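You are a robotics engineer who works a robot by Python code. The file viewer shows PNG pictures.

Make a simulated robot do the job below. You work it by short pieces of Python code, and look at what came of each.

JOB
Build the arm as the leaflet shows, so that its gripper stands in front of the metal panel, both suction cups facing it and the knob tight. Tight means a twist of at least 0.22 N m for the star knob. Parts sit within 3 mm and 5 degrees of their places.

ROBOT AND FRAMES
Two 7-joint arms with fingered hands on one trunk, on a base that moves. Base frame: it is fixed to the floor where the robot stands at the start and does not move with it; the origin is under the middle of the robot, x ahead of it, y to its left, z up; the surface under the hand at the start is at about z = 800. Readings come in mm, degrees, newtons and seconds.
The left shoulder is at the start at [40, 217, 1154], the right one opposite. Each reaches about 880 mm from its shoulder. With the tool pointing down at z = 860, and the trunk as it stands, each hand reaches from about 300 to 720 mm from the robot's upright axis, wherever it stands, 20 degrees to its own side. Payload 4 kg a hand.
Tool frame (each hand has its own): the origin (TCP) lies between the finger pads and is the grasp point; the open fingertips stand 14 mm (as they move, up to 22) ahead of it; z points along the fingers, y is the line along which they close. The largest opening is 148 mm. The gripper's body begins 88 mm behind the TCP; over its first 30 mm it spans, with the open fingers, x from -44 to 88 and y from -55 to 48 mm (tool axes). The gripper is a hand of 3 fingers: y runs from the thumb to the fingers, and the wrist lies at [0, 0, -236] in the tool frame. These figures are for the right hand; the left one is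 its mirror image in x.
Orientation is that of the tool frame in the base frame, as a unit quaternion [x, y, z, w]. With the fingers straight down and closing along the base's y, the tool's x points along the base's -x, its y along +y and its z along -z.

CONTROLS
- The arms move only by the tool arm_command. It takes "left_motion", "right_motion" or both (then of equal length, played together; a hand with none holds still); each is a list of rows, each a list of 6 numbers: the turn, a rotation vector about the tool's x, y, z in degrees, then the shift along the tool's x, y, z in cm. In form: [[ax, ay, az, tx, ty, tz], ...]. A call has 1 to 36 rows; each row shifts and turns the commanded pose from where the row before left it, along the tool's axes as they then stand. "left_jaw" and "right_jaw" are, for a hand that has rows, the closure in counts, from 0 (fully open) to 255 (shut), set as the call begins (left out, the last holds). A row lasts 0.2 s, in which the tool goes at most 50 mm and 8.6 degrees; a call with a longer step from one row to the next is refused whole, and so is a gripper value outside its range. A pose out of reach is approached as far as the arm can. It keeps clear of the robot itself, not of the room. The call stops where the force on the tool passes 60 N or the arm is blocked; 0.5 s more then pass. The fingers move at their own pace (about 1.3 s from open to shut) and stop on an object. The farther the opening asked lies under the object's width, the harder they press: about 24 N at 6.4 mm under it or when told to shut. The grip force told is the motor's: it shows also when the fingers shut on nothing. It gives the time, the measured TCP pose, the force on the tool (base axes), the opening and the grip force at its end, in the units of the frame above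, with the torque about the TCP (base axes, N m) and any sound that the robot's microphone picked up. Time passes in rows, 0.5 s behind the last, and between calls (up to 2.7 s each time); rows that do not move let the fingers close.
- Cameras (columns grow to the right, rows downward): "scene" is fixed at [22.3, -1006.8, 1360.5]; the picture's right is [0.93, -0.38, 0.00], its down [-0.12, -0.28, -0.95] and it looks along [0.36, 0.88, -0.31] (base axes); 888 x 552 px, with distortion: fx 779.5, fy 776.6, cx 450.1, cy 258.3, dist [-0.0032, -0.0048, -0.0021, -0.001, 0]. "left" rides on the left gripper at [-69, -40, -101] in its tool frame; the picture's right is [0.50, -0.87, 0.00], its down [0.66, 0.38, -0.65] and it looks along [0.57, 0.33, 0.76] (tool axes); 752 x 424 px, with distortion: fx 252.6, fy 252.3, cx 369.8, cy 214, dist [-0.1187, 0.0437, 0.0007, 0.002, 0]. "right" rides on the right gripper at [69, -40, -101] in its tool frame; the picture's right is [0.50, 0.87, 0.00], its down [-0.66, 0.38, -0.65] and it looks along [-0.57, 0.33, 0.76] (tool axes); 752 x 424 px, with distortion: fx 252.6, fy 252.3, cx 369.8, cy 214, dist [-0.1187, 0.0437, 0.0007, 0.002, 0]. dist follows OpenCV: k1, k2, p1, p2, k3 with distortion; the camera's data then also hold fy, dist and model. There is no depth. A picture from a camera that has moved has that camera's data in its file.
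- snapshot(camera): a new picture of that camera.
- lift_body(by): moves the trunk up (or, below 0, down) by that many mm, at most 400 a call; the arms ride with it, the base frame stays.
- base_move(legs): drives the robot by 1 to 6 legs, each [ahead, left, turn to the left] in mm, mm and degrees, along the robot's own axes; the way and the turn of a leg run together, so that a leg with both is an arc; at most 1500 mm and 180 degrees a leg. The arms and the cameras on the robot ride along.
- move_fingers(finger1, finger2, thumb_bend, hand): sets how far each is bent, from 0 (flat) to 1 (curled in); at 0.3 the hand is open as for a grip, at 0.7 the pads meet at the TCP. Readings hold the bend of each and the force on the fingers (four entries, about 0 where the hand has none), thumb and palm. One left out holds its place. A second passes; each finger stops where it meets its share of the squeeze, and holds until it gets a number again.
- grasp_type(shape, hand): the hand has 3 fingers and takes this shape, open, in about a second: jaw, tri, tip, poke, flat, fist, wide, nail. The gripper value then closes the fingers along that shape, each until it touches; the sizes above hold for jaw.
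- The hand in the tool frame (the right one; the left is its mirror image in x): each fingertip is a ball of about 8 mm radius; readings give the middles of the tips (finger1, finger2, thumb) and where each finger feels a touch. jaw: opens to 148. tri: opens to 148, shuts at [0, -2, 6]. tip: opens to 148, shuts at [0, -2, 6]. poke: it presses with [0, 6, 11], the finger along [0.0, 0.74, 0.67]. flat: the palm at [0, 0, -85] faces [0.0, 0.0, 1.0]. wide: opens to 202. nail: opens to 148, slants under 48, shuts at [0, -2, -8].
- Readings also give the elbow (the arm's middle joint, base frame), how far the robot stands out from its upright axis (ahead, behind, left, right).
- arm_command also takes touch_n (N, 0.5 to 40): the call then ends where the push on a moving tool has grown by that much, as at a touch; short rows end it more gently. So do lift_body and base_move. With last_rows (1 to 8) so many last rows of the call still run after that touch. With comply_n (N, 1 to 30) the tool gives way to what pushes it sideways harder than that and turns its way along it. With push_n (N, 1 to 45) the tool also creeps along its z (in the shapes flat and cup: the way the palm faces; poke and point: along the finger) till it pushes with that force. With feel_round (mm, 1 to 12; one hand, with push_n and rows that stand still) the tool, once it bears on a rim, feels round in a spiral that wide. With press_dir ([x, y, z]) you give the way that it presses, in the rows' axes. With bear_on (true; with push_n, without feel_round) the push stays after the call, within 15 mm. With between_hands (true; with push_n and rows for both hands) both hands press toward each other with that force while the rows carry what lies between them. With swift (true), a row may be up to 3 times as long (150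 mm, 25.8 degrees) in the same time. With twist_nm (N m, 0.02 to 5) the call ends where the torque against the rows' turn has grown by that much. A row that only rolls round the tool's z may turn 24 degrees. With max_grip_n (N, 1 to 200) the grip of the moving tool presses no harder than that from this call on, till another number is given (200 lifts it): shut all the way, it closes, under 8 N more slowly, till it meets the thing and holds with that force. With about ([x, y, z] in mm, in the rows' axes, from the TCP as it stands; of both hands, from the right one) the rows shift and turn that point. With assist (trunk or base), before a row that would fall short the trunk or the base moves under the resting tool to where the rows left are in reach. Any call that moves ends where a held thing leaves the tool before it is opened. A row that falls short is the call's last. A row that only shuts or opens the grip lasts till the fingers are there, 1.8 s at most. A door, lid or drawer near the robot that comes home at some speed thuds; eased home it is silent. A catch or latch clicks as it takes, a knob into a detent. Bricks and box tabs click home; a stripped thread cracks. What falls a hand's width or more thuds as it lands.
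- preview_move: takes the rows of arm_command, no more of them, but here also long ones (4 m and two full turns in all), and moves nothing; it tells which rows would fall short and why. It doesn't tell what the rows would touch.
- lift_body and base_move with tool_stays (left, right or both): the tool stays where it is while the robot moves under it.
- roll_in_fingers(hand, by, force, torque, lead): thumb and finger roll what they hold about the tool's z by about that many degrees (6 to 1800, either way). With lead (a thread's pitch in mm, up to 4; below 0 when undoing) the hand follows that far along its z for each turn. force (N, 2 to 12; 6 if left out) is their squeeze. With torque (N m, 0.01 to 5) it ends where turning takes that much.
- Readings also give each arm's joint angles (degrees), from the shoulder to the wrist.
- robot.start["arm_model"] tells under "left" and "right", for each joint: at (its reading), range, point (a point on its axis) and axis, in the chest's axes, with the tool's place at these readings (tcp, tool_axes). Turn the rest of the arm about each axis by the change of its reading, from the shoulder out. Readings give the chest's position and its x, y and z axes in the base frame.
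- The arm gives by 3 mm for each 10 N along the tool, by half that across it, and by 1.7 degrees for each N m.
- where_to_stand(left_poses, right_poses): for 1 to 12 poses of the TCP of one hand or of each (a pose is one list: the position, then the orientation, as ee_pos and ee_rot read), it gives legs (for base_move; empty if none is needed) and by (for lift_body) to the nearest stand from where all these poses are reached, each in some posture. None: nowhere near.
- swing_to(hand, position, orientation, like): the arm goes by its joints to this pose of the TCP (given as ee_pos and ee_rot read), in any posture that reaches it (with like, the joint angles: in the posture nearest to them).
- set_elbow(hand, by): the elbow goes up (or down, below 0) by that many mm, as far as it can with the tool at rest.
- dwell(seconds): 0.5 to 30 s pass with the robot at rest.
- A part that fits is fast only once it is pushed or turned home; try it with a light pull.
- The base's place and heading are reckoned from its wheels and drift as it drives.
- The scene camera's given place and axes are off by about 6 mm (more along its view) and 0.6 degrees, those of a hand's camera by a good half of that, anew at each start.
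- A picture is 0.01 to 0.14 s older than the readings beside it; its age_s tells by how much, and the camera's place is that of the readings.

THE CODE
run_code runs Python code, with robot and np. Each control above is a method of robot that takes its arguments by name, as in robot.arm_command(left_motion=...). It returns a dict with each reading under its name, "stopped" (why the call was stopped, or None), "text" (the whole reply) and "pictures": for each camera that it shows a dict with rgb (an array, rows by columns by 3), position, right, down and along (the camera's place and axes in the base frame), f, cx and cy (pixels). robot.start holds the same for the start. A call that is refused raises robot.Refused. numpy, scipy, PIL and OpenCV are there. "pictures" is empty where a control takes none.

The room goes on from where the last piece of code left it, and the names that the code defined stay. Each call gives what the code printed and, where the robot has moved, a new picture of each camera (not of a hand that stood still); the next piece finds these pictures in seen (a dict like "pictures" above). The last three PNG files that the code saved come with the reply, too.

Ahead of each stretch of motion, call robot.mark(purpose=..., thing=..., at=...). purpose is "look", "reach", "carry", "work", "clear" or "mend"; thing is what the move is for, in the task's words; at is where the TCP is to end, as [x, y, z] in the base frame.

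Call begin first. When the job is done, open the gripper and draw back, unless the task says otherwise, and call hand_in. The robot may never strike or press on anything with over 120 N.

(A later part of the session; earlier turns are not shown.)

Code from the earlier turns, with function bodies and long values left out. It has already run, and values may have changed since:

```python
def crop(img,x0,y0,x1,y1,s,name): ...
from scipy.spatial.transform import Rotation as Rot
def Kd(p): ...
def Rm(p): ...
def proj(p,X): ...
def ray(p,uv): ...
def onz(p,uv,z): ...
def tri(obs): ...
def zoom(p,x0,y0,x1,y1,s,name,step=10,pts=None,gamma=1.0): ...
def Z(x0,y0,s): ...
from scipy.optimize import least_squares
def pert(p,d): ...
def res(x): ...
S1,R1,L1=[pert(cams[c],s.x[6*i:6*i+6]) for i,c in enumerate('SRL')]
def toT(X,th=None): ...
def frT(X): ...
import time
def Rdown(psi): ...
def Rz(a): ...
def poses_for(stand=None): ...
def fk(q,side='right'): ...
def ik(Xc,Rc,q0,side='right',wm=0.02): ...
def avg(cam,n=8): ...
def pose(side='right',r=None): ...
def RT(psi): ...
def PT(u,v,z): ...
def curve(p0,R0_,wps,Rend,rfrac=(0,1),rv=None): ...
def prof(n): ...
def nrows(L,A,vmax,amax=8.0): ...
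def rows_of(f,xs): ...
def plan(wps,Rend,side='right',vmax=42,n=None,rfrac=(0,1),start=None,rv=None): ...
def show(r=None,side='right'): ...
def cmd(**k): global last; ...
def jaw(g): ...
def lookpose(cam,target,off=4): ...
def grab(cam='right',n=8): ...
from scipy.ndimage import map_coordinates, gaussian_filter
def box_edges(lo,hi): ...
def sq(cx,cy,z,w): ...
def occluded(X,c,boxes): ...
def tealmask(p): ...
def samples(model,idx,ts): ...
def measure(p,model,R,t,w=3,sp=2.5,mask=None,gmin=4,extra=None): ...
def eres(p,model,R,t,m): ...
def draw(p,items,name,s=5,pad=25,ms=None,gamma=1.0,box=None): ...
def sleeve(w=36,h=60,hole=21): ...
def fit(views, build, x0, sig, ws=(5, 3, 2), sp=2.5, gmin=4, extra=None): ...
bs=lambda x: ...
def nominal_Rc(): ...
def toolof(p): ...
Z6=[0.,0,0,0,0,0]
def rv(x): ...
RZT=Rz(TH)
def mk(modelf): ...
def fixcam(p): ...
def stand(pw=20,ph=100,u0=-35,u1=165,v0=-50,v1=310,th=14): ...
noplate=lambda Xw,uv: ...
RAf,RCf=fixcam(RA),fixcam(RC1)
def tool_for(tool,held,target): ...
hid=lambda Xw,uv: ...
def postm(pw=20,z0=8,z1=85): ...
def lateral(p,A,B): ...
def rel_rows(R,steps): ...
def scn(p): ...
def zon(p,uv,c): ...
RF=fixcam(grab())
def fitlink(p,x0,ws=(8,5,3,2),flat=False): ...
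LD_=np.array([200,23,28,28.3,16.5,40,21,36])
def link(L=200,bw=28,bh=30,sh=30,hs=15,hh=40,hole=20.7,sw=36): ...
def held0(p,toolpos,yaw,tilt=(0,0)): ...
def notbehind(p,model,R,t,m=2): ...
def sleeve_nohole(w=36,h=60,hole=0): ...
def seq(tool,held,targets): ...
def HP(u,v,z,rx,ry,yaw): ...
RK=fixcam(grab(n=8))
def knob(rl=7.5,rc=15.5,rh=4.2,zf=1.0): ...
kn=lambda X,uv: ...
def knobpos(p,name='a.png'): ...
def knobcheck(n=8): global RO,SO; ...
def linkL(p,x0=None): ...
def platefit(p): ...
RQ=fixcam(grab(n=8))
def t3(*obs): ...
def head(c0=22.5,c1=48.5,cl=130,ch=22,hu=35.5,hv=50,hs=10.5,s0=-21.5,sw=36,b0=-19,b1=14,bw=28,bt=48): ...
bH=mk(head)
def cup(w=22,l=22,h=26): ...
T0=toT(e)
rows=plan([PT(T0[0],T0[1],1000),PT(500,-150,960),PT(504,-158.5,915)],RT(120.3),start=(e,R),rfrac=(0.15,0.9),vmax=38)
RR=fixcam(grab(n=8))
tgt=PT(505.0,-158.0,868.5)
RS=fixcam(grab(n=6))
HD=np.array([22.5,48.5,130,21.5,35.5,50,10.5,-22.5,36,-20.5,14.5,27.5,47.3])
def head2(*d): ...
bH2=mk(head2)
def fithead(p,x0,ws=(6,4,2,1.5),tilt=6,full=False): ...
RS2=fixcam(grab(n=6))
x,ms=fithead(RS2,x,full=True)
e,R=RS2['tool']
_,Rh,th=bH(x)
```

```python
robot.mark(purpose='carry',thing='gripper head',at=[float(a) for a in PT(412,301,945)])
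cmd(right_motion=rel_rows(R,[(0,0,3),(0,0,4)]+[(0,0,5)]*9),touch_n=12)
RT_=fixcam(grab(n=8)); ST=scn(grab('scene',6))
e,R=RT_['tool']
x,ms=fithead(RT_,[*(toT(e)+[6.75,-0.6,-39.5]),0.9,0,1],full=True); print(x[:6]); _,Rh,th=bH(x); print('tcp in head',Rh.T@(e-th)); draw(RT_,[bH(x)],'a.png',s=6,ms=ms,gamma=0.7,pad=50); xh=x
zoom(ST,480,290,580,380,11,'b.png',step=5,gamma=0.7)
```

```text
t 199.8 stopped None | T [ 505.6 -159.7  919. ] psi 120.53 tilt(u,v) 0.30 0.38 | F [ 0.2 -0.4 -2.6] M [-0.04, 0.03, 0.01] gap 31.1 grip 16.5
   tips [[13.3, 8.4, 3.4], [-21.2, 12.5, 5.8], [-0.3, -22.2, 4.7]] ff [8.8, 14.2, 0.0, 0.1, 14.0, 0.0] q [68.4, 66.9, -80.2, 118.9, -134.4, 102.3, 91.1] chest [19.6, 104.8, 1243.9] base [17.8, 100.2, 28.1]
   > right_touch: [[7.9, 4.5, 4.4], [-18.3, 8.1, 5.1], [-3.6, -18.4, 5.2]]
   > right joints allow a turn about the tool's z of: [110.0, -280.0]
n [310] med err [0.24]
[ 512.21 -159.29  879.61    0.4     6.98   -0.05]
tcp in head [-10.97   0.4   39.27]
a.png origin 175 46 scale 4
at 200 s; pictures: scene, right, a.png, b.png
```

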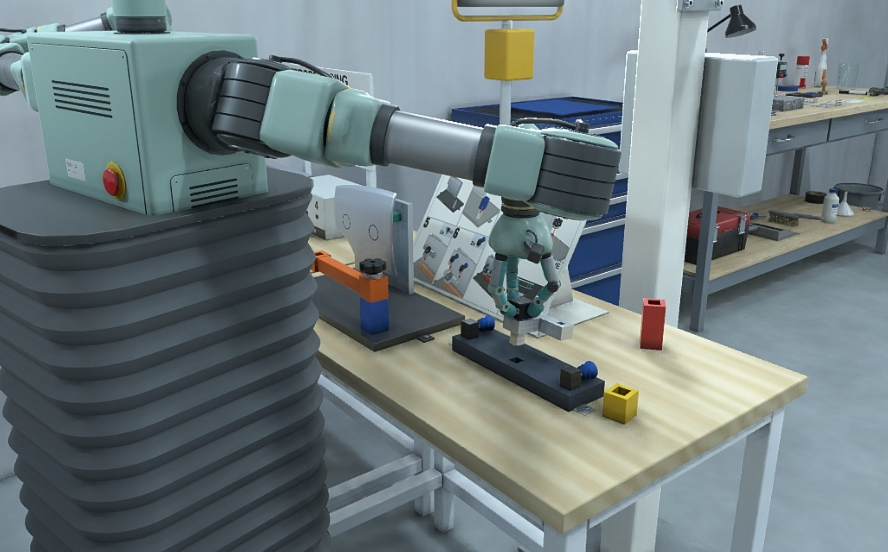

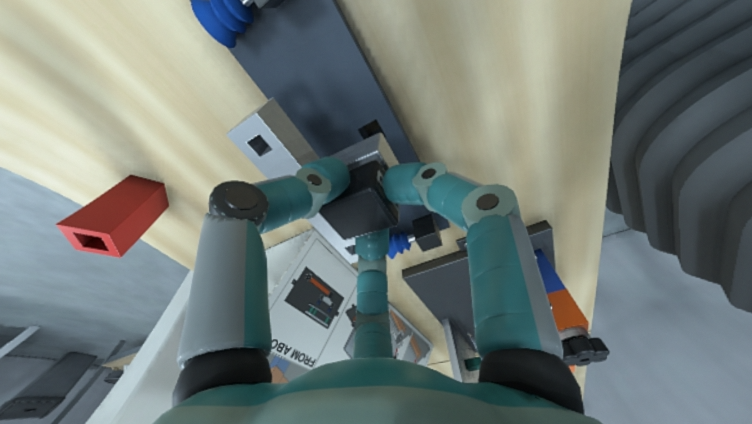

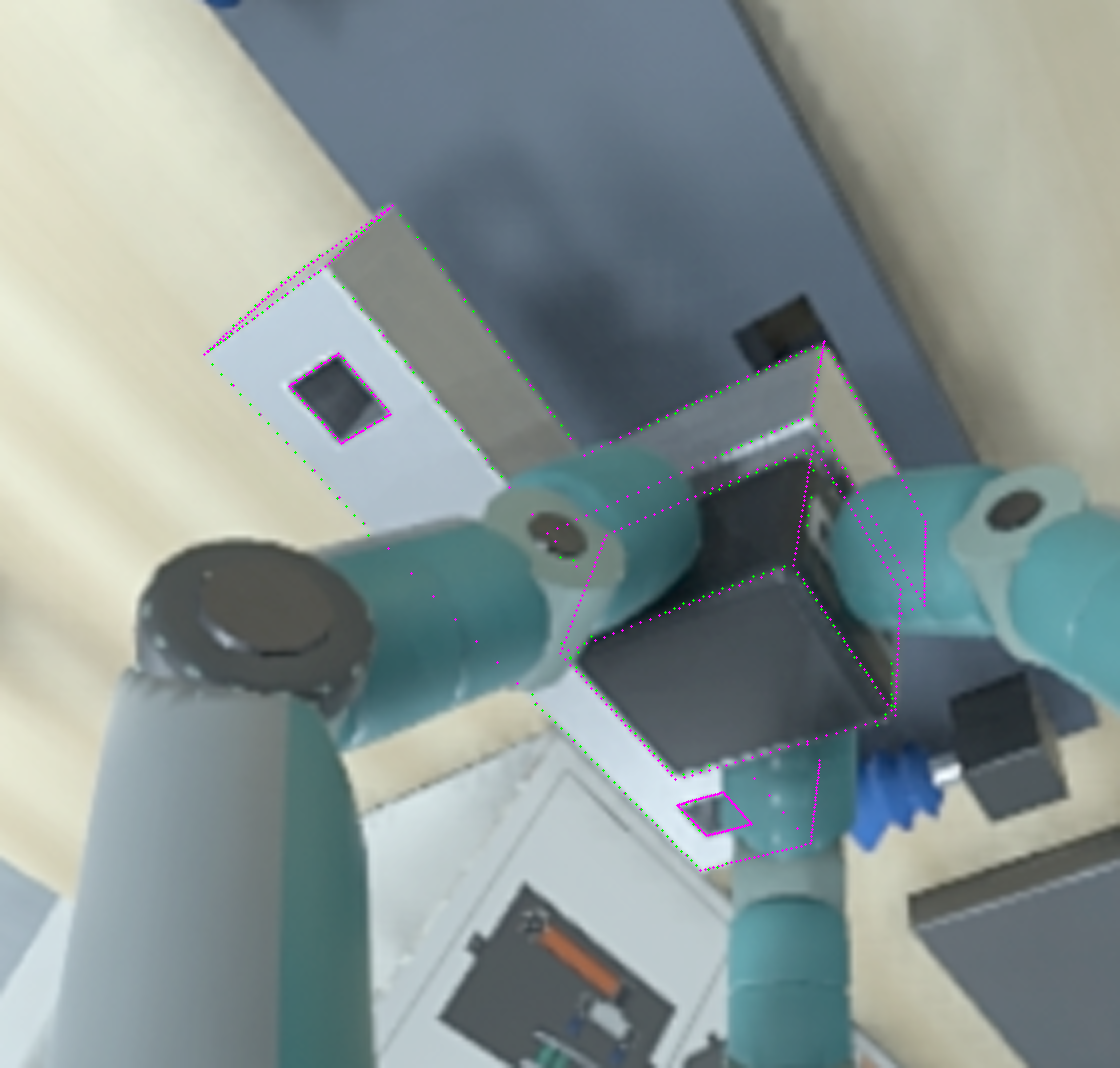

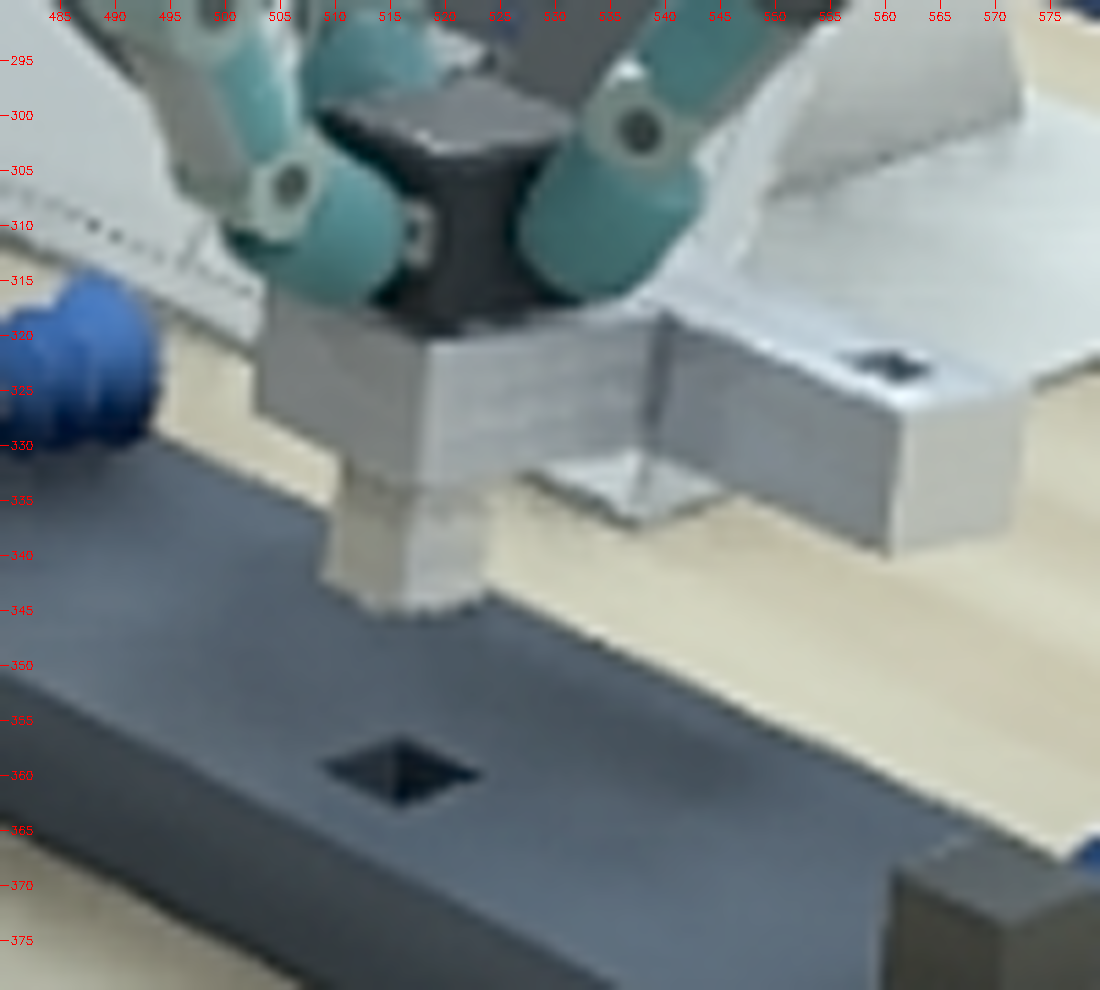

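```python
def headp(pu=-4.5,pl=24,pw=16):
    m=head(*HD); B=m['B']+[((pu-pw/2,-pw/2,-pl),(pu+pw/2,pw/2,0))]
    return dict(B=B,E=m['E']+[e for e in box_edges(*B[-1]) if e[0][2]<0])
bHp=mk(headp)
x,ms=fit([ST],bHp,[514,-161,878,0.4,7,0,-4.5,24,16],[5,5,5,0.5,0.5,0.5,3,4,1],ws=(3,2,1.5),sp=1.5,gmin=2); print(x); draw(ST,[bHp(x)],'b.png',s=11,ms=ms,pad=10,gamma=0.7)
hb=Z(175,46,4)
def holem(w=17): return dict(B=[],E=sq(0,0,0,w))
bO=mk(holem)
x,ms=fit([RT_],bO,[506,-158.5,827,0,0,0.3,17],[5,5,0.01,0.01,0.01,1,1],ws=(3,2,1.5),sp=1.5,extra=lambda X,uv:uv[:,1]<136+0*uv[:,0]); print('tray hole',x)
draw(RT_,[bO(x)],'a.png',s=11,ms=ms,pad=15,gamma=0.6)
zoom(RK,390,230,510,370,7,'c.png')
```

```text
n [171] med err [0.15]
[ 516.31 -155.03  873.12   -0.12    7.44    0.14   -4.21   23.46   15.88]
b.png origin 491 286 scale 11
n [31] med err [0.06]
tray hole [ 506.54 -157.69  827.     -0.     -0.      0.31   17.35]
a.png origin 342 103 scale 11
at 200 s; pictures: b.png, a.png, c.png
```

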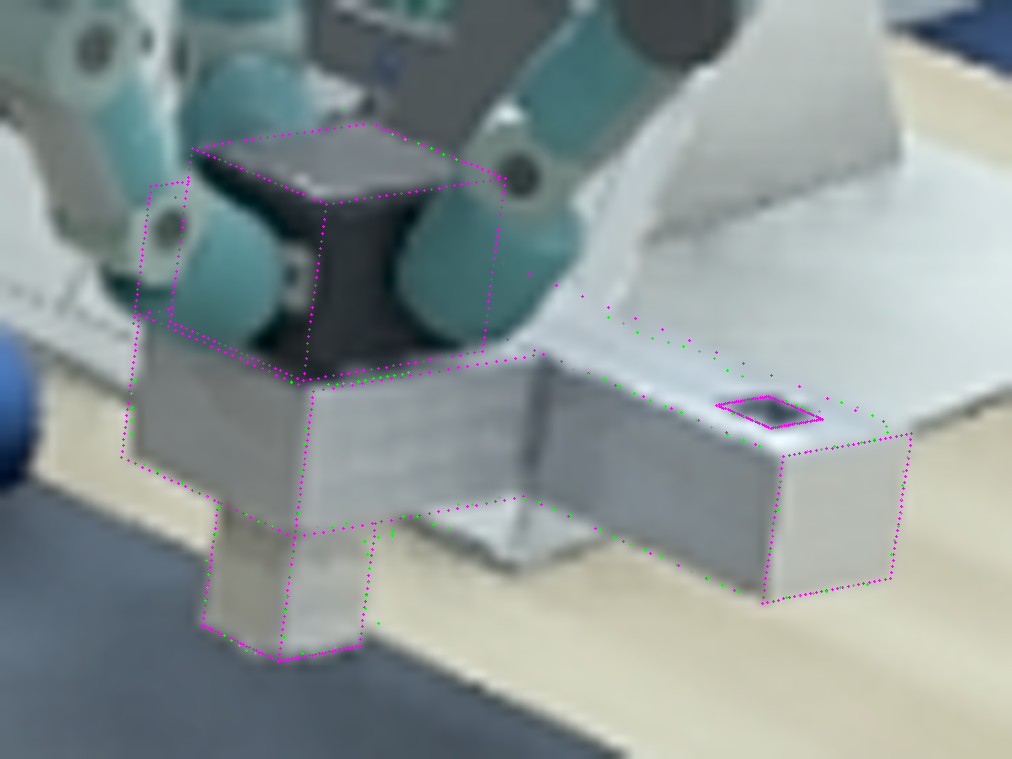

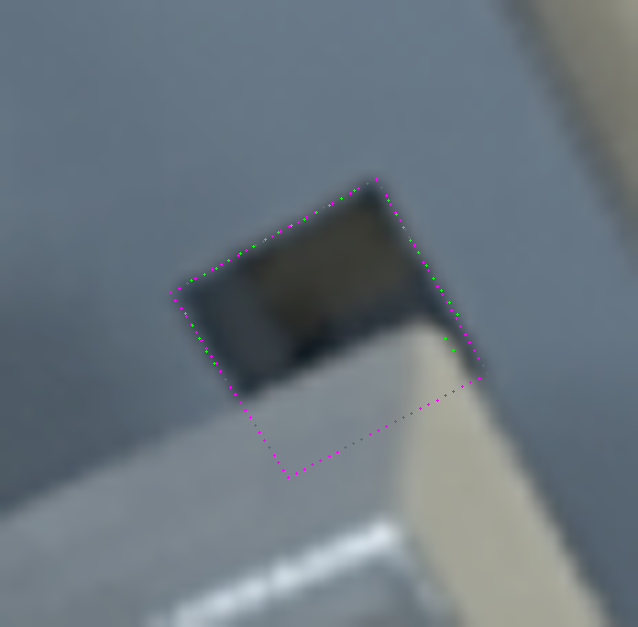

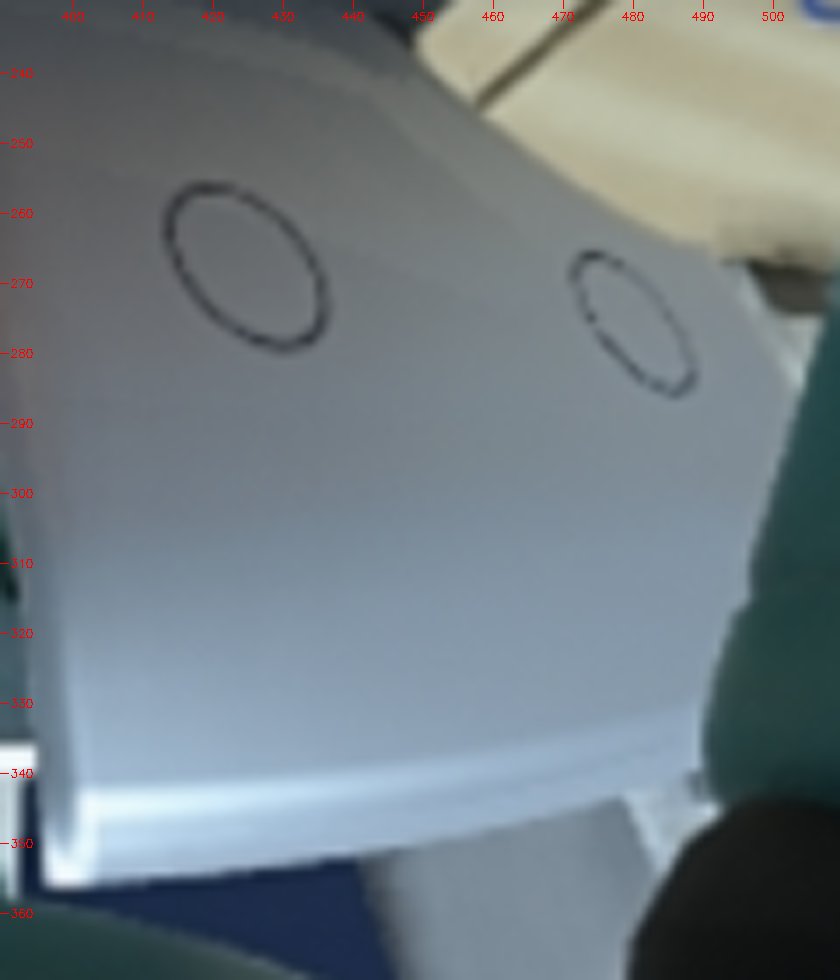

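```python
def onv(p,uv,v):
    d=toT(ray(p,uv)[0]); c=toT(p['position']); return c+d*(v-c[1])/d[1]
print(onv(RK,(424.7,267.8),251),onv(RK,(480,276),351),onv(S1,(372.8,232),249),onv(S1,(346,221),349))
PU=-4.45
def headpose(x):  # pose of the peg's root
    _,R,t=bH(np.r_[x[:6],HD]); return R,t+R@[PU,0,0]
e,R=RT_['tool']
p2,Rg=tool_for((e,R),headpose(xh),HP(413.6,299.8,954,0,-0.8,-1.0)); T2=toT(p2); print(T2)
w=[PT(470,-110,1010),PT(420,80,1030),PT(T2[0],T2[1],1025),p2]
rows=plan(w,Rg,start=(e,R),vmax=38,rfrac=(0,0.7))
print(robot.preview_move(right_motion=rows+rel_rows(Rg,[(0,0,-25),(0,0,-25)]))['text'].split('\n')[0])
f,L,A=curve(e,R,w,Rg); print(np.round([toT(f(x)[0]) for x in prof(len(rows))]))
```

```text
[508.59 251.   943.58] [508.18 351.   944.14] [505.97 249.   939.98] [506.44 349.   939.87]
[406.54 300.31 993.18]
every row is in reach
[[ 506. -159.  920.]
 [ 501. -153.  932.]
 [ 492. -139.  956.]
 [ 479. -121.  985.]
 [ 467.  -93. 1006.]
 [ 457.  -60. 1015.]
 [ 448.  -25. 1019.]
 [ 438.   10. 1023.]
 [ 431.   46. 1025.]
 [ 424.   82. 1027.]
 [ 419.  118. 1028.]
 [ 416.  154. 1028.]
 [ 413.  191. 1027.]
 [ 411.  227. 1027.]
 [ 409.  264. 1026.]
 [ 407.  295. 1023.]
 [ 407.  300. 1004.]
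 [ 407.  300.  993.]]
at 200 s; pictures: scene
```

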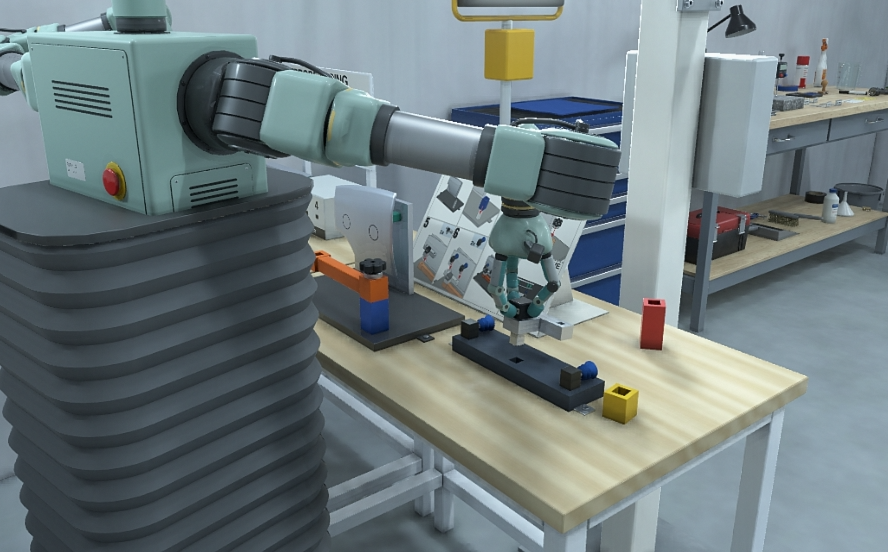

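```python
hin=R.T@(bH(xh)[2]-e)
cmd(right_motion=rows)
RU=fixcam(grab(n=10)); LU=grab('left',10); SU=scn(grab('scene',4))
e,R=RU['tool']
x,ms=fithead(RU,[*toT(e+R@hin),0,0,-1],full=True); print('head',x[:6]); xh=x
nb=notbehind(RU,*bH(xh),m=2.5)
def linkS(L=200,bw=28,bh=30,sh=30,hs=15,hh=40,hole=20.7,sw=36):
    m=link(L,bw,bh,sh,hs,hh,hole,sw); o=np.array([0,L,sh])
    return dict(B=[(np.array(a)-o,np.array(b)-o) for a,b in m['B']],E=[(a-o,b-o) for a,b in box_edges(*m['B'][2])+sq(0,L,sh,hs)])
bLS=mk(linkS)
xs,ms2=fit([RU],bLS,np.r_[413.6,299.8,904.8,0,-0.2,-1.1,LD_],[5,5,2,0.3,0.3,1]+[0.01]*8,ws=(5,3,2,1.5),extra=nb); print('socket',xs[:6])
print('peg root',toT(headpose(xh)[1]),'tip',toT(headpose(xh)[1]+headpose(xh)[0]@[0,0,-24]))
draw(RU,[bH(xh),bLS(xs)],'a.png',s=6,ms=ms+ms2,gamma=0.8)
zoom(LU,330,100,440,230,8,'b.png',gamma=0.8)
```

```text
t 204.5 stopped None | T [405.4 299.  993.8] psi 119.17 tilt(u,v) 8.00 -0.60 | F [ 0.2  0.  -2.7] M [-0.01, 0.09, -0.03] gap 32.2 grip 16.3
   tips [[12.8, 6.8, 4.1], [-21.2, 12.5, 5.8], [-0.3, -22.2, 4.7]] ff [5.0, 15.7, 0.0, 0.0, 16.1, 0.1] q [84.3, -6.9, -87.2, 97.8, -144.1, 121.3, 134.1] chest [19.5, 107.7, 1244.2] base [17.8, 100.2, 28.1]
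   > right_touch: [[7.9, 4.3, 4.7], [-18.3, 7.1, 4.8], [-2.8, -18.4, 4.9]]
   > right joints allow a turn about the tool's z of: [50.0, -320.0]
n [314] med err [0.26]
head [417.73 297.82 954.23  -1.03  -1.85  -2.07]
n [92] med err [0.16]
socket [413.71 300.78 903.7   -0.09  -0.38  -1.11]
peg root [413.29 297.98 954.08] tip [414.06 297.55 930.1 ]
a.png origin 198 66 scale 4
at 205 s; pictures: scene, right, a.png, b.png
```

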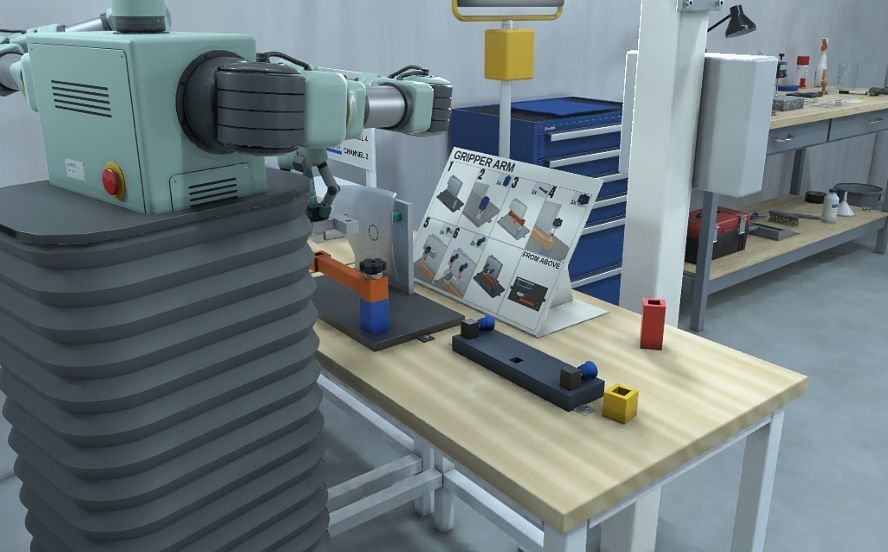

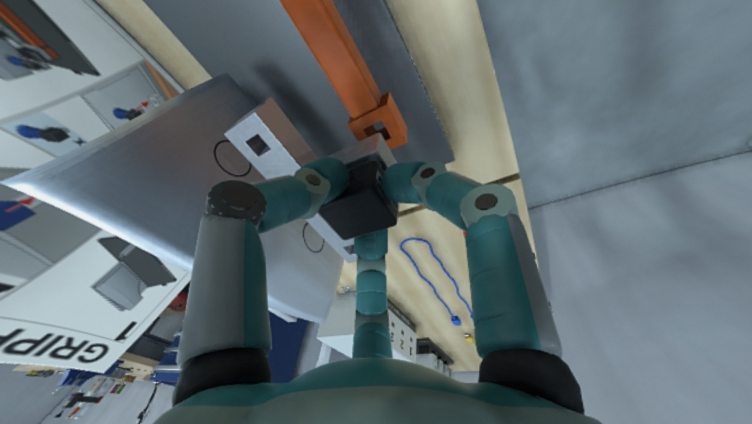

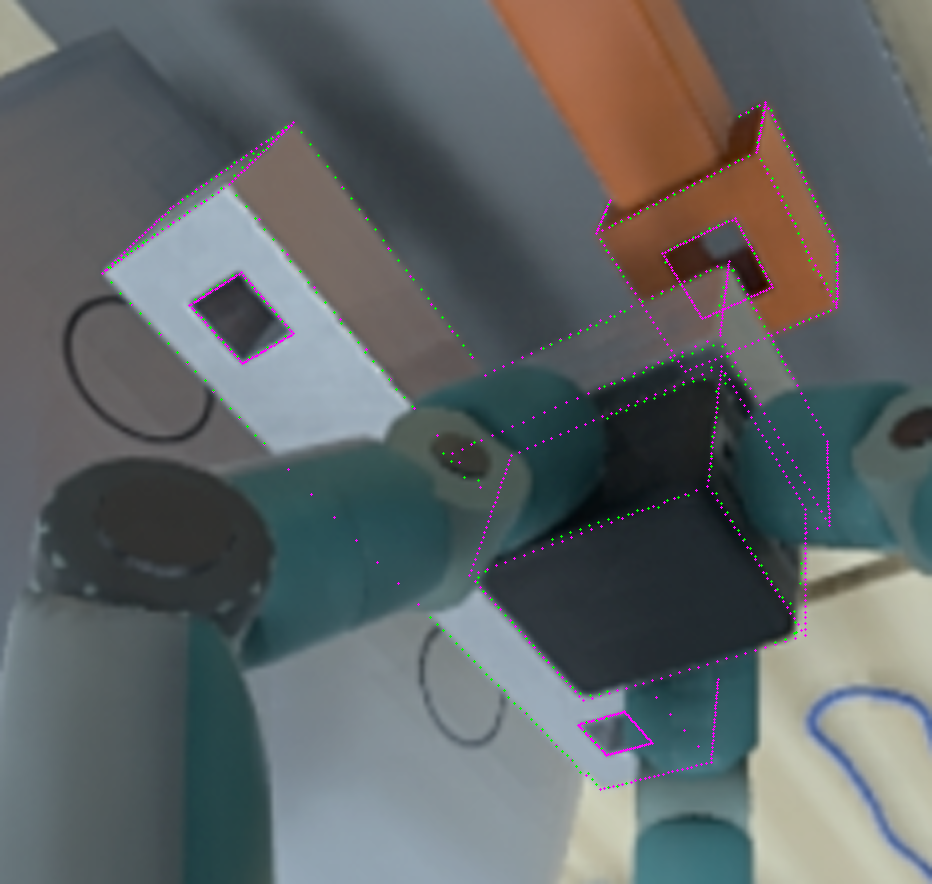

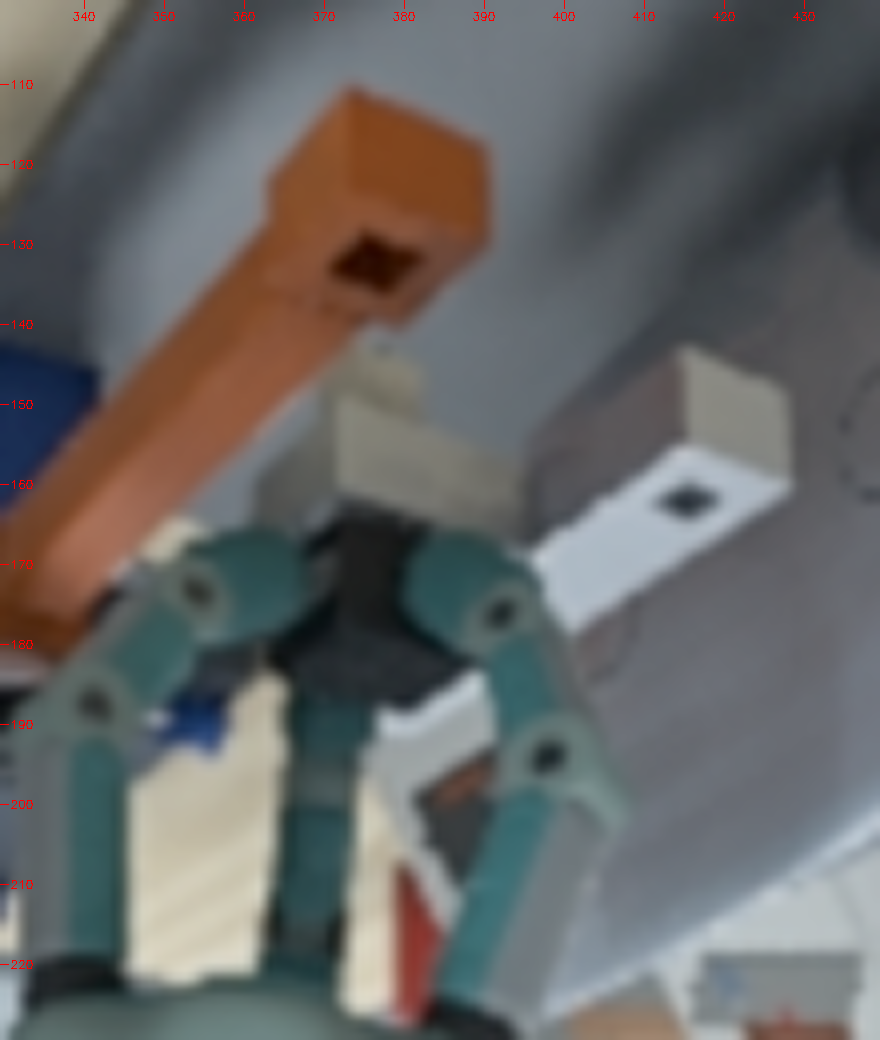

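```python
def mfit(views,objs,x0,sig,camsig,ws=(3,2,1.5),gmin=3,sp=2.0,use=None,margin=2.0):
    # objs: list of functions x->(model,R,t); views get a pose correction each (sig 0 = fixed)
    nv=len(views); x0=np.r_[np.array(x0,float),np.zeros(6*nv)]; nx=len(x0)-6*nv
    sig=np.r_[np.array(sig,float),np.concatenate([[c[0]]*3+[c[1]]*3 for c in camsig])]
    free=np.where(sig>0.011)[0]; x=x0.copy()
    for p in views:
        if 'mask' not in p: p['mask']=tealmask(p)
        if 'lin' not in p: p['lin']=gaussian_filter(p['rgb'].astype(float),(0.5,0.5,0))
    cam=lambda y,i:pert(views[i],y[nx+6*i:nx+6*i+6])
    for w in ws:
        bs_=[o(x) for o in objs]; M={}
        for i in range(nv):
            p=cam(x,i)
            for j,b in enumerate(bs_):
                if use is not None and (i,j) not in use: continue
                others=[notbehind(p,*c,m=margin) for k,c in enumerate(bs_) if k!=j and (use is None or (i,k) in use)]
                M[i,j]=measure(p,*b,w=w,sp=sp,mask=p['mask'],gmin=gmin,extra=lambda X,uv:np.all([o(X,uv) for o in others]+[np.ones(len(X),bool)],0))
        def f(z):
            y=x.copy(); y[free]=z; bs_=[o(y) for o in objs]; cs=[cam(y,i) for i in range(nv)]
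            e=np.concatenate([eres(cs[i],*bs_[j],m) for (i,j),m in M.items()])/0.4
            return np.r_[np.sign(e)*np.sqrt(np.log1p(e*e)),((y-x0)/sig)[free]]
        s=least_squares(f,x[free],x_scale=np.minimum(sig[free],1),max_nfev=25); x[free]=s.x
    bs_=[o(x) for o in objs]; cs=[cam(x,i) for i in range(nv)]
    print({k:(len(m['idx']),round(float(np.median(abs(eres(cs[k[0]],*bs_[k[1]],m)))),2) if len(m['idx']) else None) for k,m in M.items()})
    return x,cs,M
def head3(c0=22.5,c1=48.5,cl=130,ch=22,hu=35.5,hv=50,hs=10.5,s0=-22.5,sw=36,b0=-20.5,b1=14.5,bw=28,bt=48,peg=True):
    B=[((c0,-cl/2,0),(c1,cl/2,ch)),((s0,-sw/2,0),(c0,sw/2,ch)),((b0,-bw/2,ch),(b1,bw/2,bt))]
    E=box_edges(*B[0])+sq(hu,hv,ch,hs)+sq(hu,-hv,ch,hs)
    E+=[e for e in box_edges((s0,-sw/2,0),(c0,sw/2,ch)) if e[0][2]==0 and e[1][2]==0 and not(e[0][0]==c0 and e[1][0]==c0)]
    if peg:
        B.append(((PU-8,-8,-24),(PU+8,8,0))); E+=[(np.array([PU+a,b,-21.]),np.array([PU+a,b,-1.])) for a in(-8,8) for b in(-8,8)]
    return dict(B=B,E=E)
def PO(x): return RZT@rv([x[3],x[4],0])@Rz(x[5]),PT(*x[:3])
vs=[RF,RCf,RR,RS,RT_,RU]
ps=[[508.7,-157.06,826.3,0.5,0,0],[511.6,-159,826,0.3,-0.3,0.5],[510.6,-158,827,0.4,-0.3,0.4],[509.44,-158.57,826.69,0.5,-0.3,0.7],[512.21,-159.29,879.61,0.4,6.98,-0.05],list(xh[:6])]
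d0=[22.5,48.5,130,22,35.5,50,10.5,-22.5,36]
x0=np.r_[d0,np.ravel(ps)]; sg=np.r_[[0.01,1,0.01,1,1,0.5,0.5,1.5,1.5],np.ravel([[5,5,5,0.4,0.4,2]]*4+[[5,5,5,5,5,5]]*2)]
objs=[(lambda x,k=k:(head3(*x[:9],peg=False),*PO(x[9+6*k:15+6*k]))) for k in range(6)]
t=time.time(); x,cs,M=mfit(vs,objs,x0,sg,[(0.001,0.001)]*6,use={(k,k) for k in range(6)},ws=(2.5,1.5),sp=3)
print(x[:9]); print(x[9:45].reshape(6,6),time.time()-t); HD3=x[:9].copy(); xh3=x[39:45].copy()
```

```text
{(0, 0): (244, 0.16), (1, 1): (190, 0.15), (2, 2): (197, 0.11), (3, 3): (171, 0.16), (4, 4): (172, 0.1), (5, 5): (176, 0.1)}
[ 22.5   48.55 130.    21.82  35.54  50.03  10.6  -22.52  34.59]
[[ 509.39 -158.11  827.25    0.54    0.47    0.12]
 [ 512.83 -160.44  824.16   -0.14    0.09    0.24]
 [ 510.56 -157.97  827.      0.95   -0.02    0.66]
 [ 509.58 -158.7   826.07    1.17   -0.06    1.05]
 [ 512.38 -159.37  878.82    0.17    6.65   -0.1 ]
 [ 417.9   297.65  953.79   -0.53   -1.38   -1.58]] 8.087528467178345
at 205 s; pictures: none, as the robot has not moved
```

```python
def linkfull():
    m=link(*LD_); o=np.array([0,200,28.3])
    E=box_edges(*m['B'][2])+sq(0,200,28.3,16.5)+[e for e in box_edges(*m['B'][0]) if e[0][2]==0 or e[1][2]==0]
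    return dict(B=[(np.array(a)-o,np.array(b)-o) for a,b in m['B']],E=[(a-o,b-o) for a,b in E])
LM=linkfull(); HM=head3(*HD3)
xL,se,_=linkL(LU,[413.95,98.9,868.87,-0.79,-0.19,-1.78]); print(se)
dL=PT(413.7,300.8,903.7)-PT(*se); LUf=dict(LU); LUf['position']=LU['position']+dL
def rel_report(xh_,xs_,off,tip):
    Rh,th=PO(xh_); Rs,ts=PO(xs_); root=th+Rh@off
    print('root-socket',Rs.T@(root-ts),'tip-socket',Rs.T@(root+Rh@[0,0,-tip]-ts),'rel rot',np.degrees(Rot.from_matrix(Rs.T@Rh).as_rotvec()))
objs=[lambda x:(HM,*PO(x[:6])),lambda x:(LM,*PO(x[6:12]))]
x,cs,M=mfit([RU,LUf],objs,np.r_[xh3,xs[:6]],[5,5,5,5,5,5,5,5,2,0.3,0.3,1],[(0.001,0.001),(5,0.6)],ws=(3,2,1.5),sp=1.5,gmin=2)
print(x[:12].reshape(2,6),x[18:]); rel_report(x[:6],x[6:12],[PU,0,0],24); xj=x
draw(cs[1],[o(x) for o in objs],'b.png',s=8,ms=[M[1,0],M[1,1]],gamma=0.8,box=(315,100,440,210))
draw(cs[0],[o(x) for o in objs],'a.png',s=6,ms=[M[0,0],M[0,1]],gamma=0.8,box=(210,80,420,270))
```

```text
n [96] med err [0.16]
[422.2  298.88 892.62]
{(0, 0): (359, 0.1), (0, 1): (160, 0.18), (1, 0): (131, 0.15), (1, 1): (131, 0.22)}
[[417.91 297.66 953.78  -0.52  -1.4   -1.57]
 [413.52 300.6  904.21  -0.11  -0.59  -1.12]] [ 2.44 -5.15 -4.27  0.17 -0.16  0.14]
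root-socket [ 0.51 -2.9  49.45] tip-socket [ 0.85 -3.07 25.45] rel rot [-0.39 -0.82 -0.46]
b.png origin 315 100 scale 8
a.png origin 210 80 scale 5
at 205 s; pictures: b.png, a.png
```

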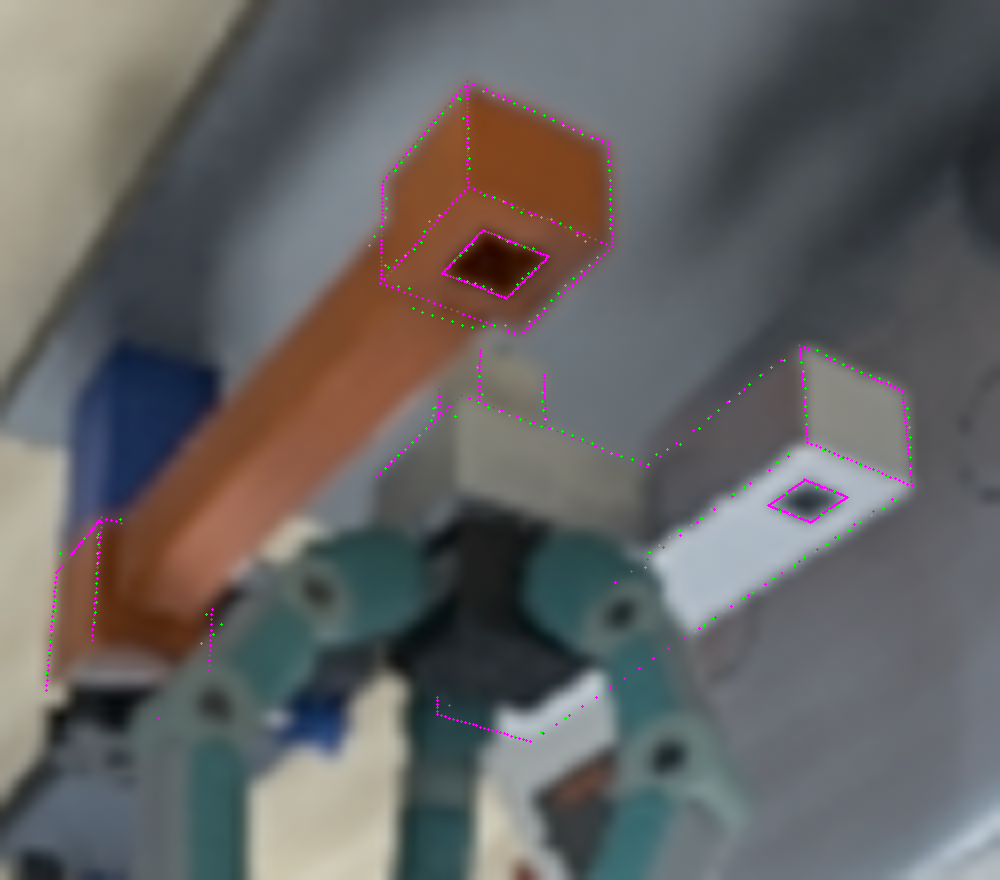

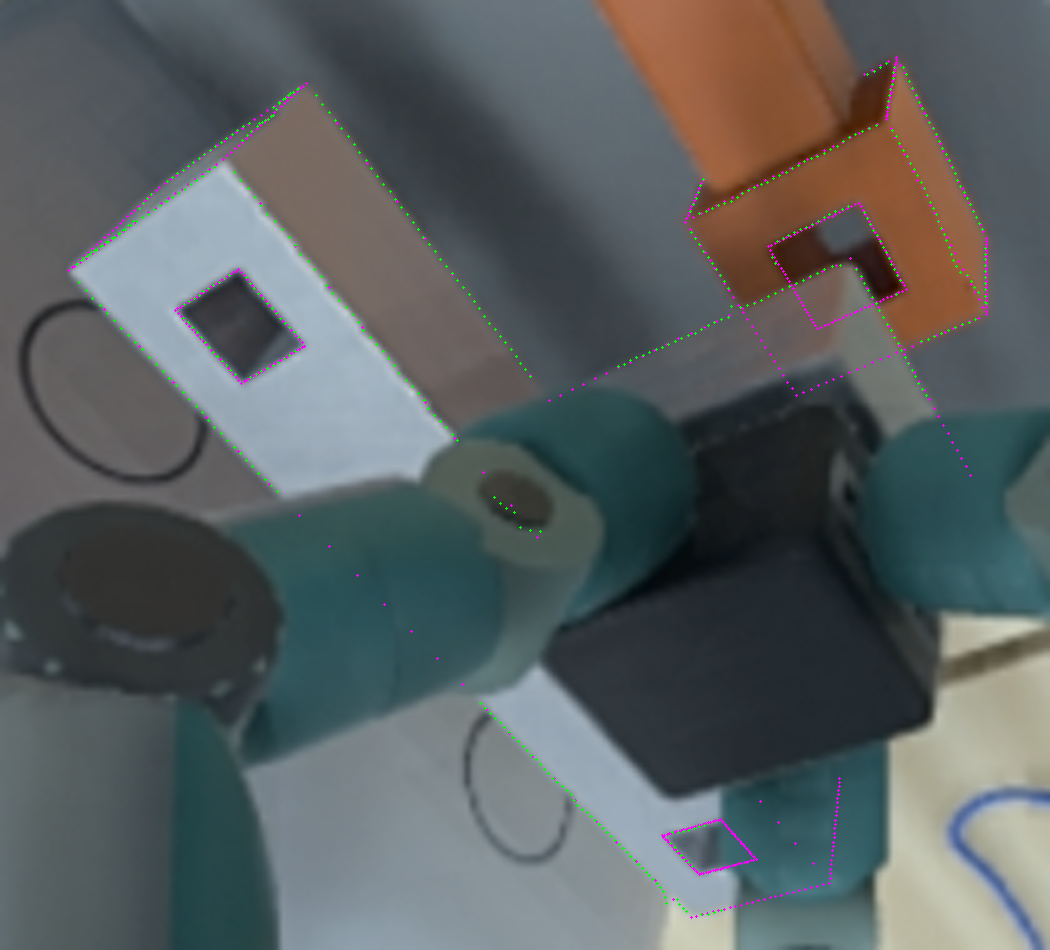

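```python
def tippose(xh_,off,tip):
    Rh,th=PO(xh_); return Rh,th+Rh@(np.array(off,float)+[0,0,-tip])
Rs,ts=PO(xj[6:12])
p1,Rg=tool_for(RU['tool'],tippose(xj[:6],[PU,0,0],24),(Rs@rv([0.35,0.2,0.2]),ts+[0,0,4.5]))
e,R=RU['tool']; hin=R.T@(PO(xj[:6])[1]-e)
f,L,A=curve(e,R,[p1+[0,0,8],p1],Rg,rfrac=(0,0.7))
cmd(right_motion=rows_of(f,[0,0.25,0.55,0.8,0.93,1]))
def headcheck():
    global RU,LU,LUf,xj
    RU=fixcam(grab(n=10)); LU=grab('left',10); e,R=RU['tool']
    xs0=np.r_[413.5,300.6,904.2,-0.1,-0.4,-1.12]
    xL,se,_=linkL(LU,[413.95,98.9,868.87,-0.79,-0.19,-1.78]); LUf=dict(LU); LUf['position']=LU['position']+PT(*xs0[:3])-PT(*se)
    x,cs,M=mfit([RU,LUf],objs,np.r_[toT(e+R@hin),0.2,-0.4,-1,xs0],[5,5,5,5,5,5,5,5,2,0.3,0.3,1],[(0.001,0.001),(5,0.6)],ws=(4,3,2,1.5),sp=1.5,gmin=2)
    print(x[:12].reshape(2,6),x[18:]); rel_report(x[:6],x[6:12],[PU,0,0],24); xj=x
    draw(cs[1],[o(x) for o in objs],'b.png',s=8,ms=[M[1,0],M[1,1]],gamma=0.8,box=(315,100,440,210))
    draw(cs[0],[o(x) for o in objs],'a.png',s=6,ms=[M[0,0],M[0,1]],gamma=0.8,box=(210,80,420,270))
headcheck()
```

```text
t 205.8 stopped None | T [406.6 300.7 973.2] psi 120.24 tilt(u,v) 7.00 0.27 | F [-0.3 -0.4 -1.9] M [-0.0, 0.06, -0.02] gap 32.1 grip 15.6
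   tips [[12.8, 6.8, 4.1], [-21.2, 12.5, 5.8], [-0.3, -22.2, 4.7]] ff [5.1, 15.8, 0.1, 0.1, 16.2, 0.1] q [81.8, -6.6, -88.0, 97.0, -144.8, 118.9, 133.6] chest [19.6, 107.8, 1244.2] base [17.9, 100.2, 28.1]
   > right_touch: [[7.4, 4.1, 4.6], [-18.5, 6.8, 5.6], [-2.3, -18.1, 5.0]]
   > right joints allow a turn about the tool's z of: [50.0, -320.0]
n [95] med err [0.14]
{(0, 0): (357, 0.09), (0, 1): (132, 0.14), (1, 0): (133, 0.15), (1, 1): (108, 0.2)}
[[418.66 300.25 933.96   0.12  -0.56  -0.79]
 [413.8  300.77 904.78  -0.15  -0.45  -0.71]] [ 2.56 -7.51 -4.14  0.27 -0.03  0.53]
root-socket [ 0.65 -0.52 29.13] tip-socket [ 0.69 -0.41  5.13] rel rot [ 0.27 -0.1  -0.08]
b.png origin 315 100 scale 8
a.png origin 210 80 scale 5
at 206 s; pictures: scene, right, b.png, a.png
```

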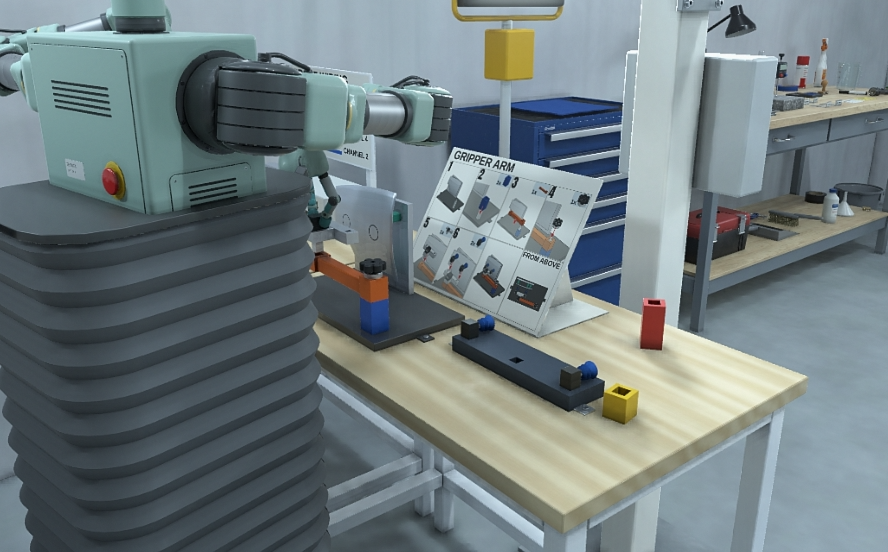

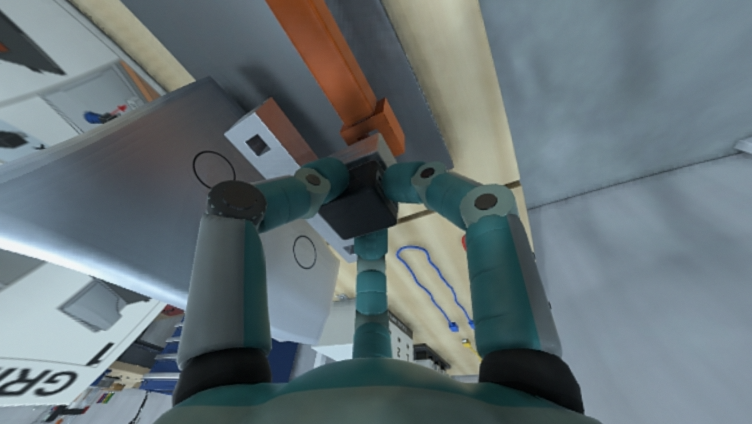

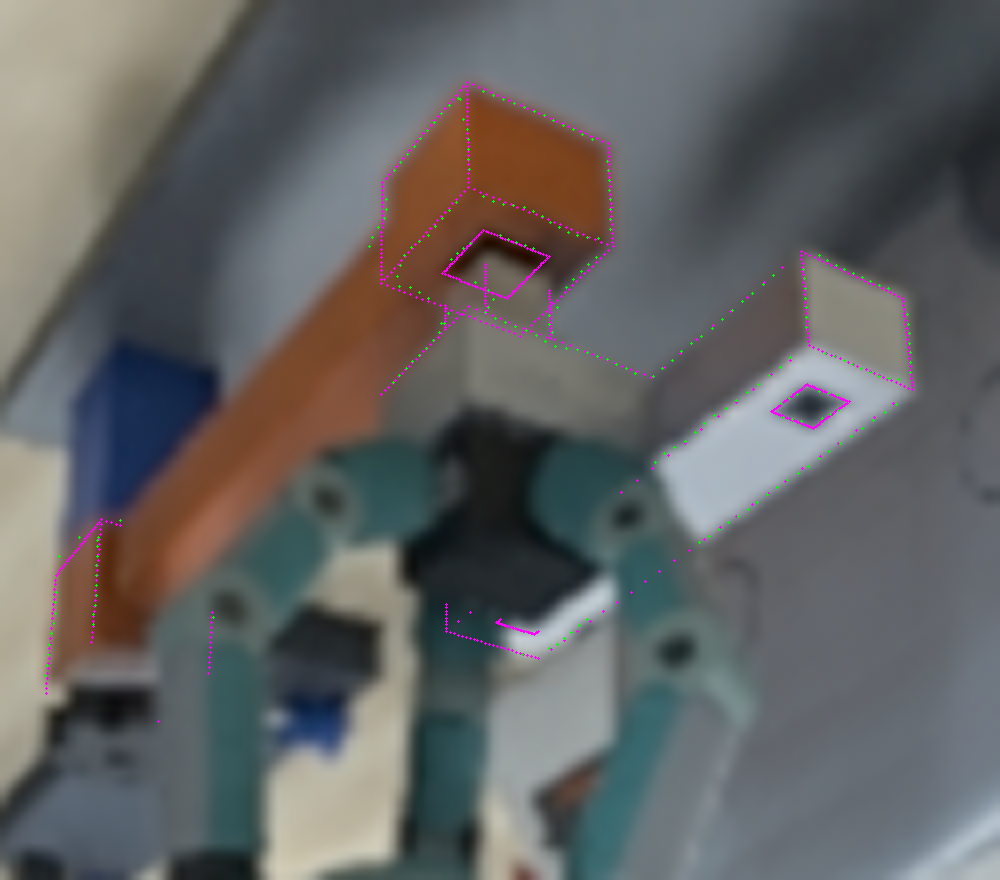

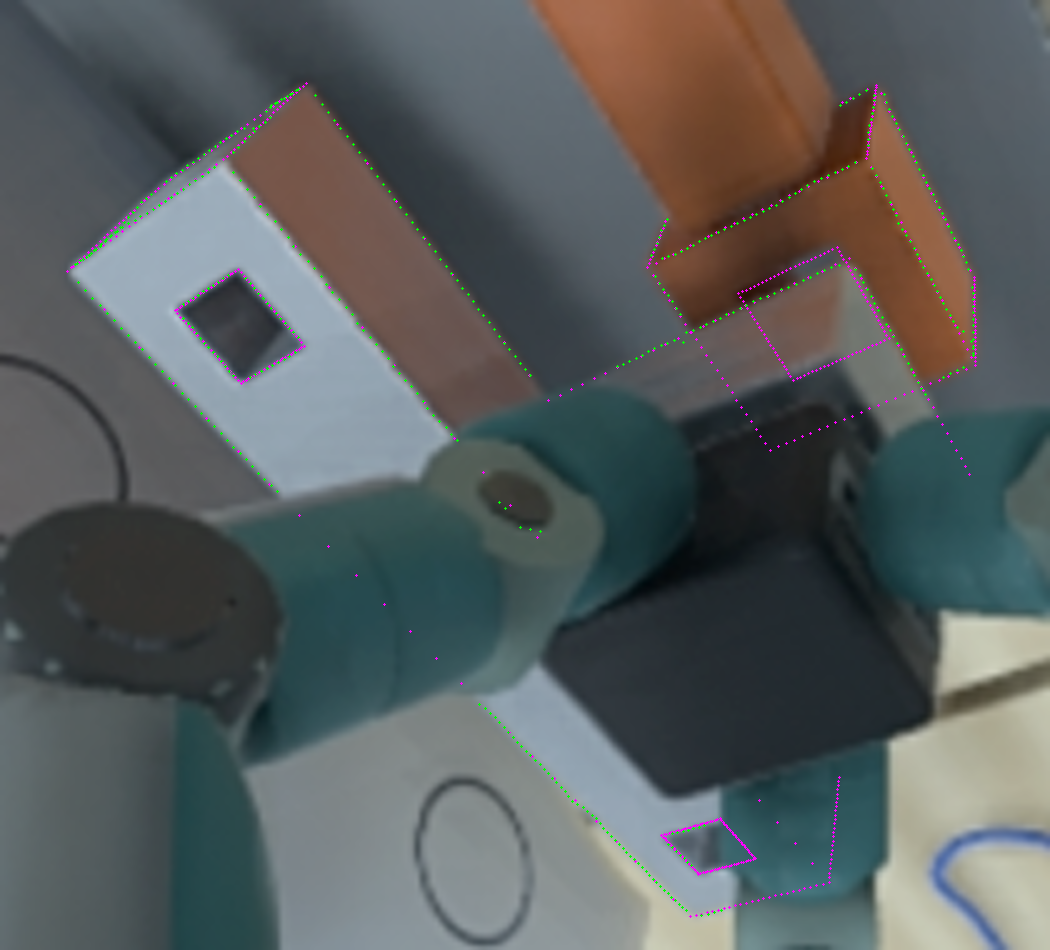

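```python
e,R=RU['tool']
cmd(right_motion=rel_rows(R,[(-0.6,0.4,-1.5),(0,0,-1.5),(0,0,-2),(0,0,-2),(0,0,-2)]+[(0,0,-3)]*6+[(0,0,-2)]*3),touch_n=5)
headcheck()
```

```text
t 209.2 stopped stopped in row 14 (right hand): the force on the tool changed by as much as was asked; the commanded pose now lies on the row's line, as far along as the tool got | T [405.5 301.4 944.6] psi 120.09 tilt(u,v) 6.99 0.26 | F [ 0.7 -1.1  0. ] M [-0.04, 0.03, -0.04] gap 32.2 grip 16.1
   tips [[12.8, 6.8, 4.1], [-21.2, 12.5, 5.8], [-0.3, -22.2, 4.7]] ff [5.0, 16.2, 0.0, 0.0, 18.0, 0.1] q [78.3, -6.6, -90.0, 95.8, -147.3, 116.6, 134.1] chest [19.0, 106.8, 1246.4] base [17.8, 100.2, 28.1]
   > right_touch: [[7.4, 4.2, 5.5], [-17.9, 7.0, 5.3], [-2.2, -17.8, 4.8]]
   > right joints allow a turn about the tool's z of: [50.0, -330.0]
   > stopped in row 14 (right hand): the force on the tool changed by as much as was asked; the commanded pose now lies on the row's line, as far along as the tool got
n [75] med err [0.13]
{(0, 0): (305, 0.11), (0, 1): (53, 0.09), (1, 0): (101, 0.14), (1, 1): (64, 0.11)}
[[418.19 300.18 904.83  -0.05  -0.57  -0.66]
 [412.62 299.95 906.4    0.04  -0.32  -0.57]] [ 1.02 -2.96 -0.8  -0.33  0.24  0.45]
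root-socket [ 1.1   0.29 -1.61] tip-socket [  1.21   0.25 -25.61] rel rot [-0.08 -0.24 -0.09]
b.png origin 315 100 scale 8
a.png origin 210 80 scale 5
at 209 s; pictures: scene, right, b.png, a.png
```

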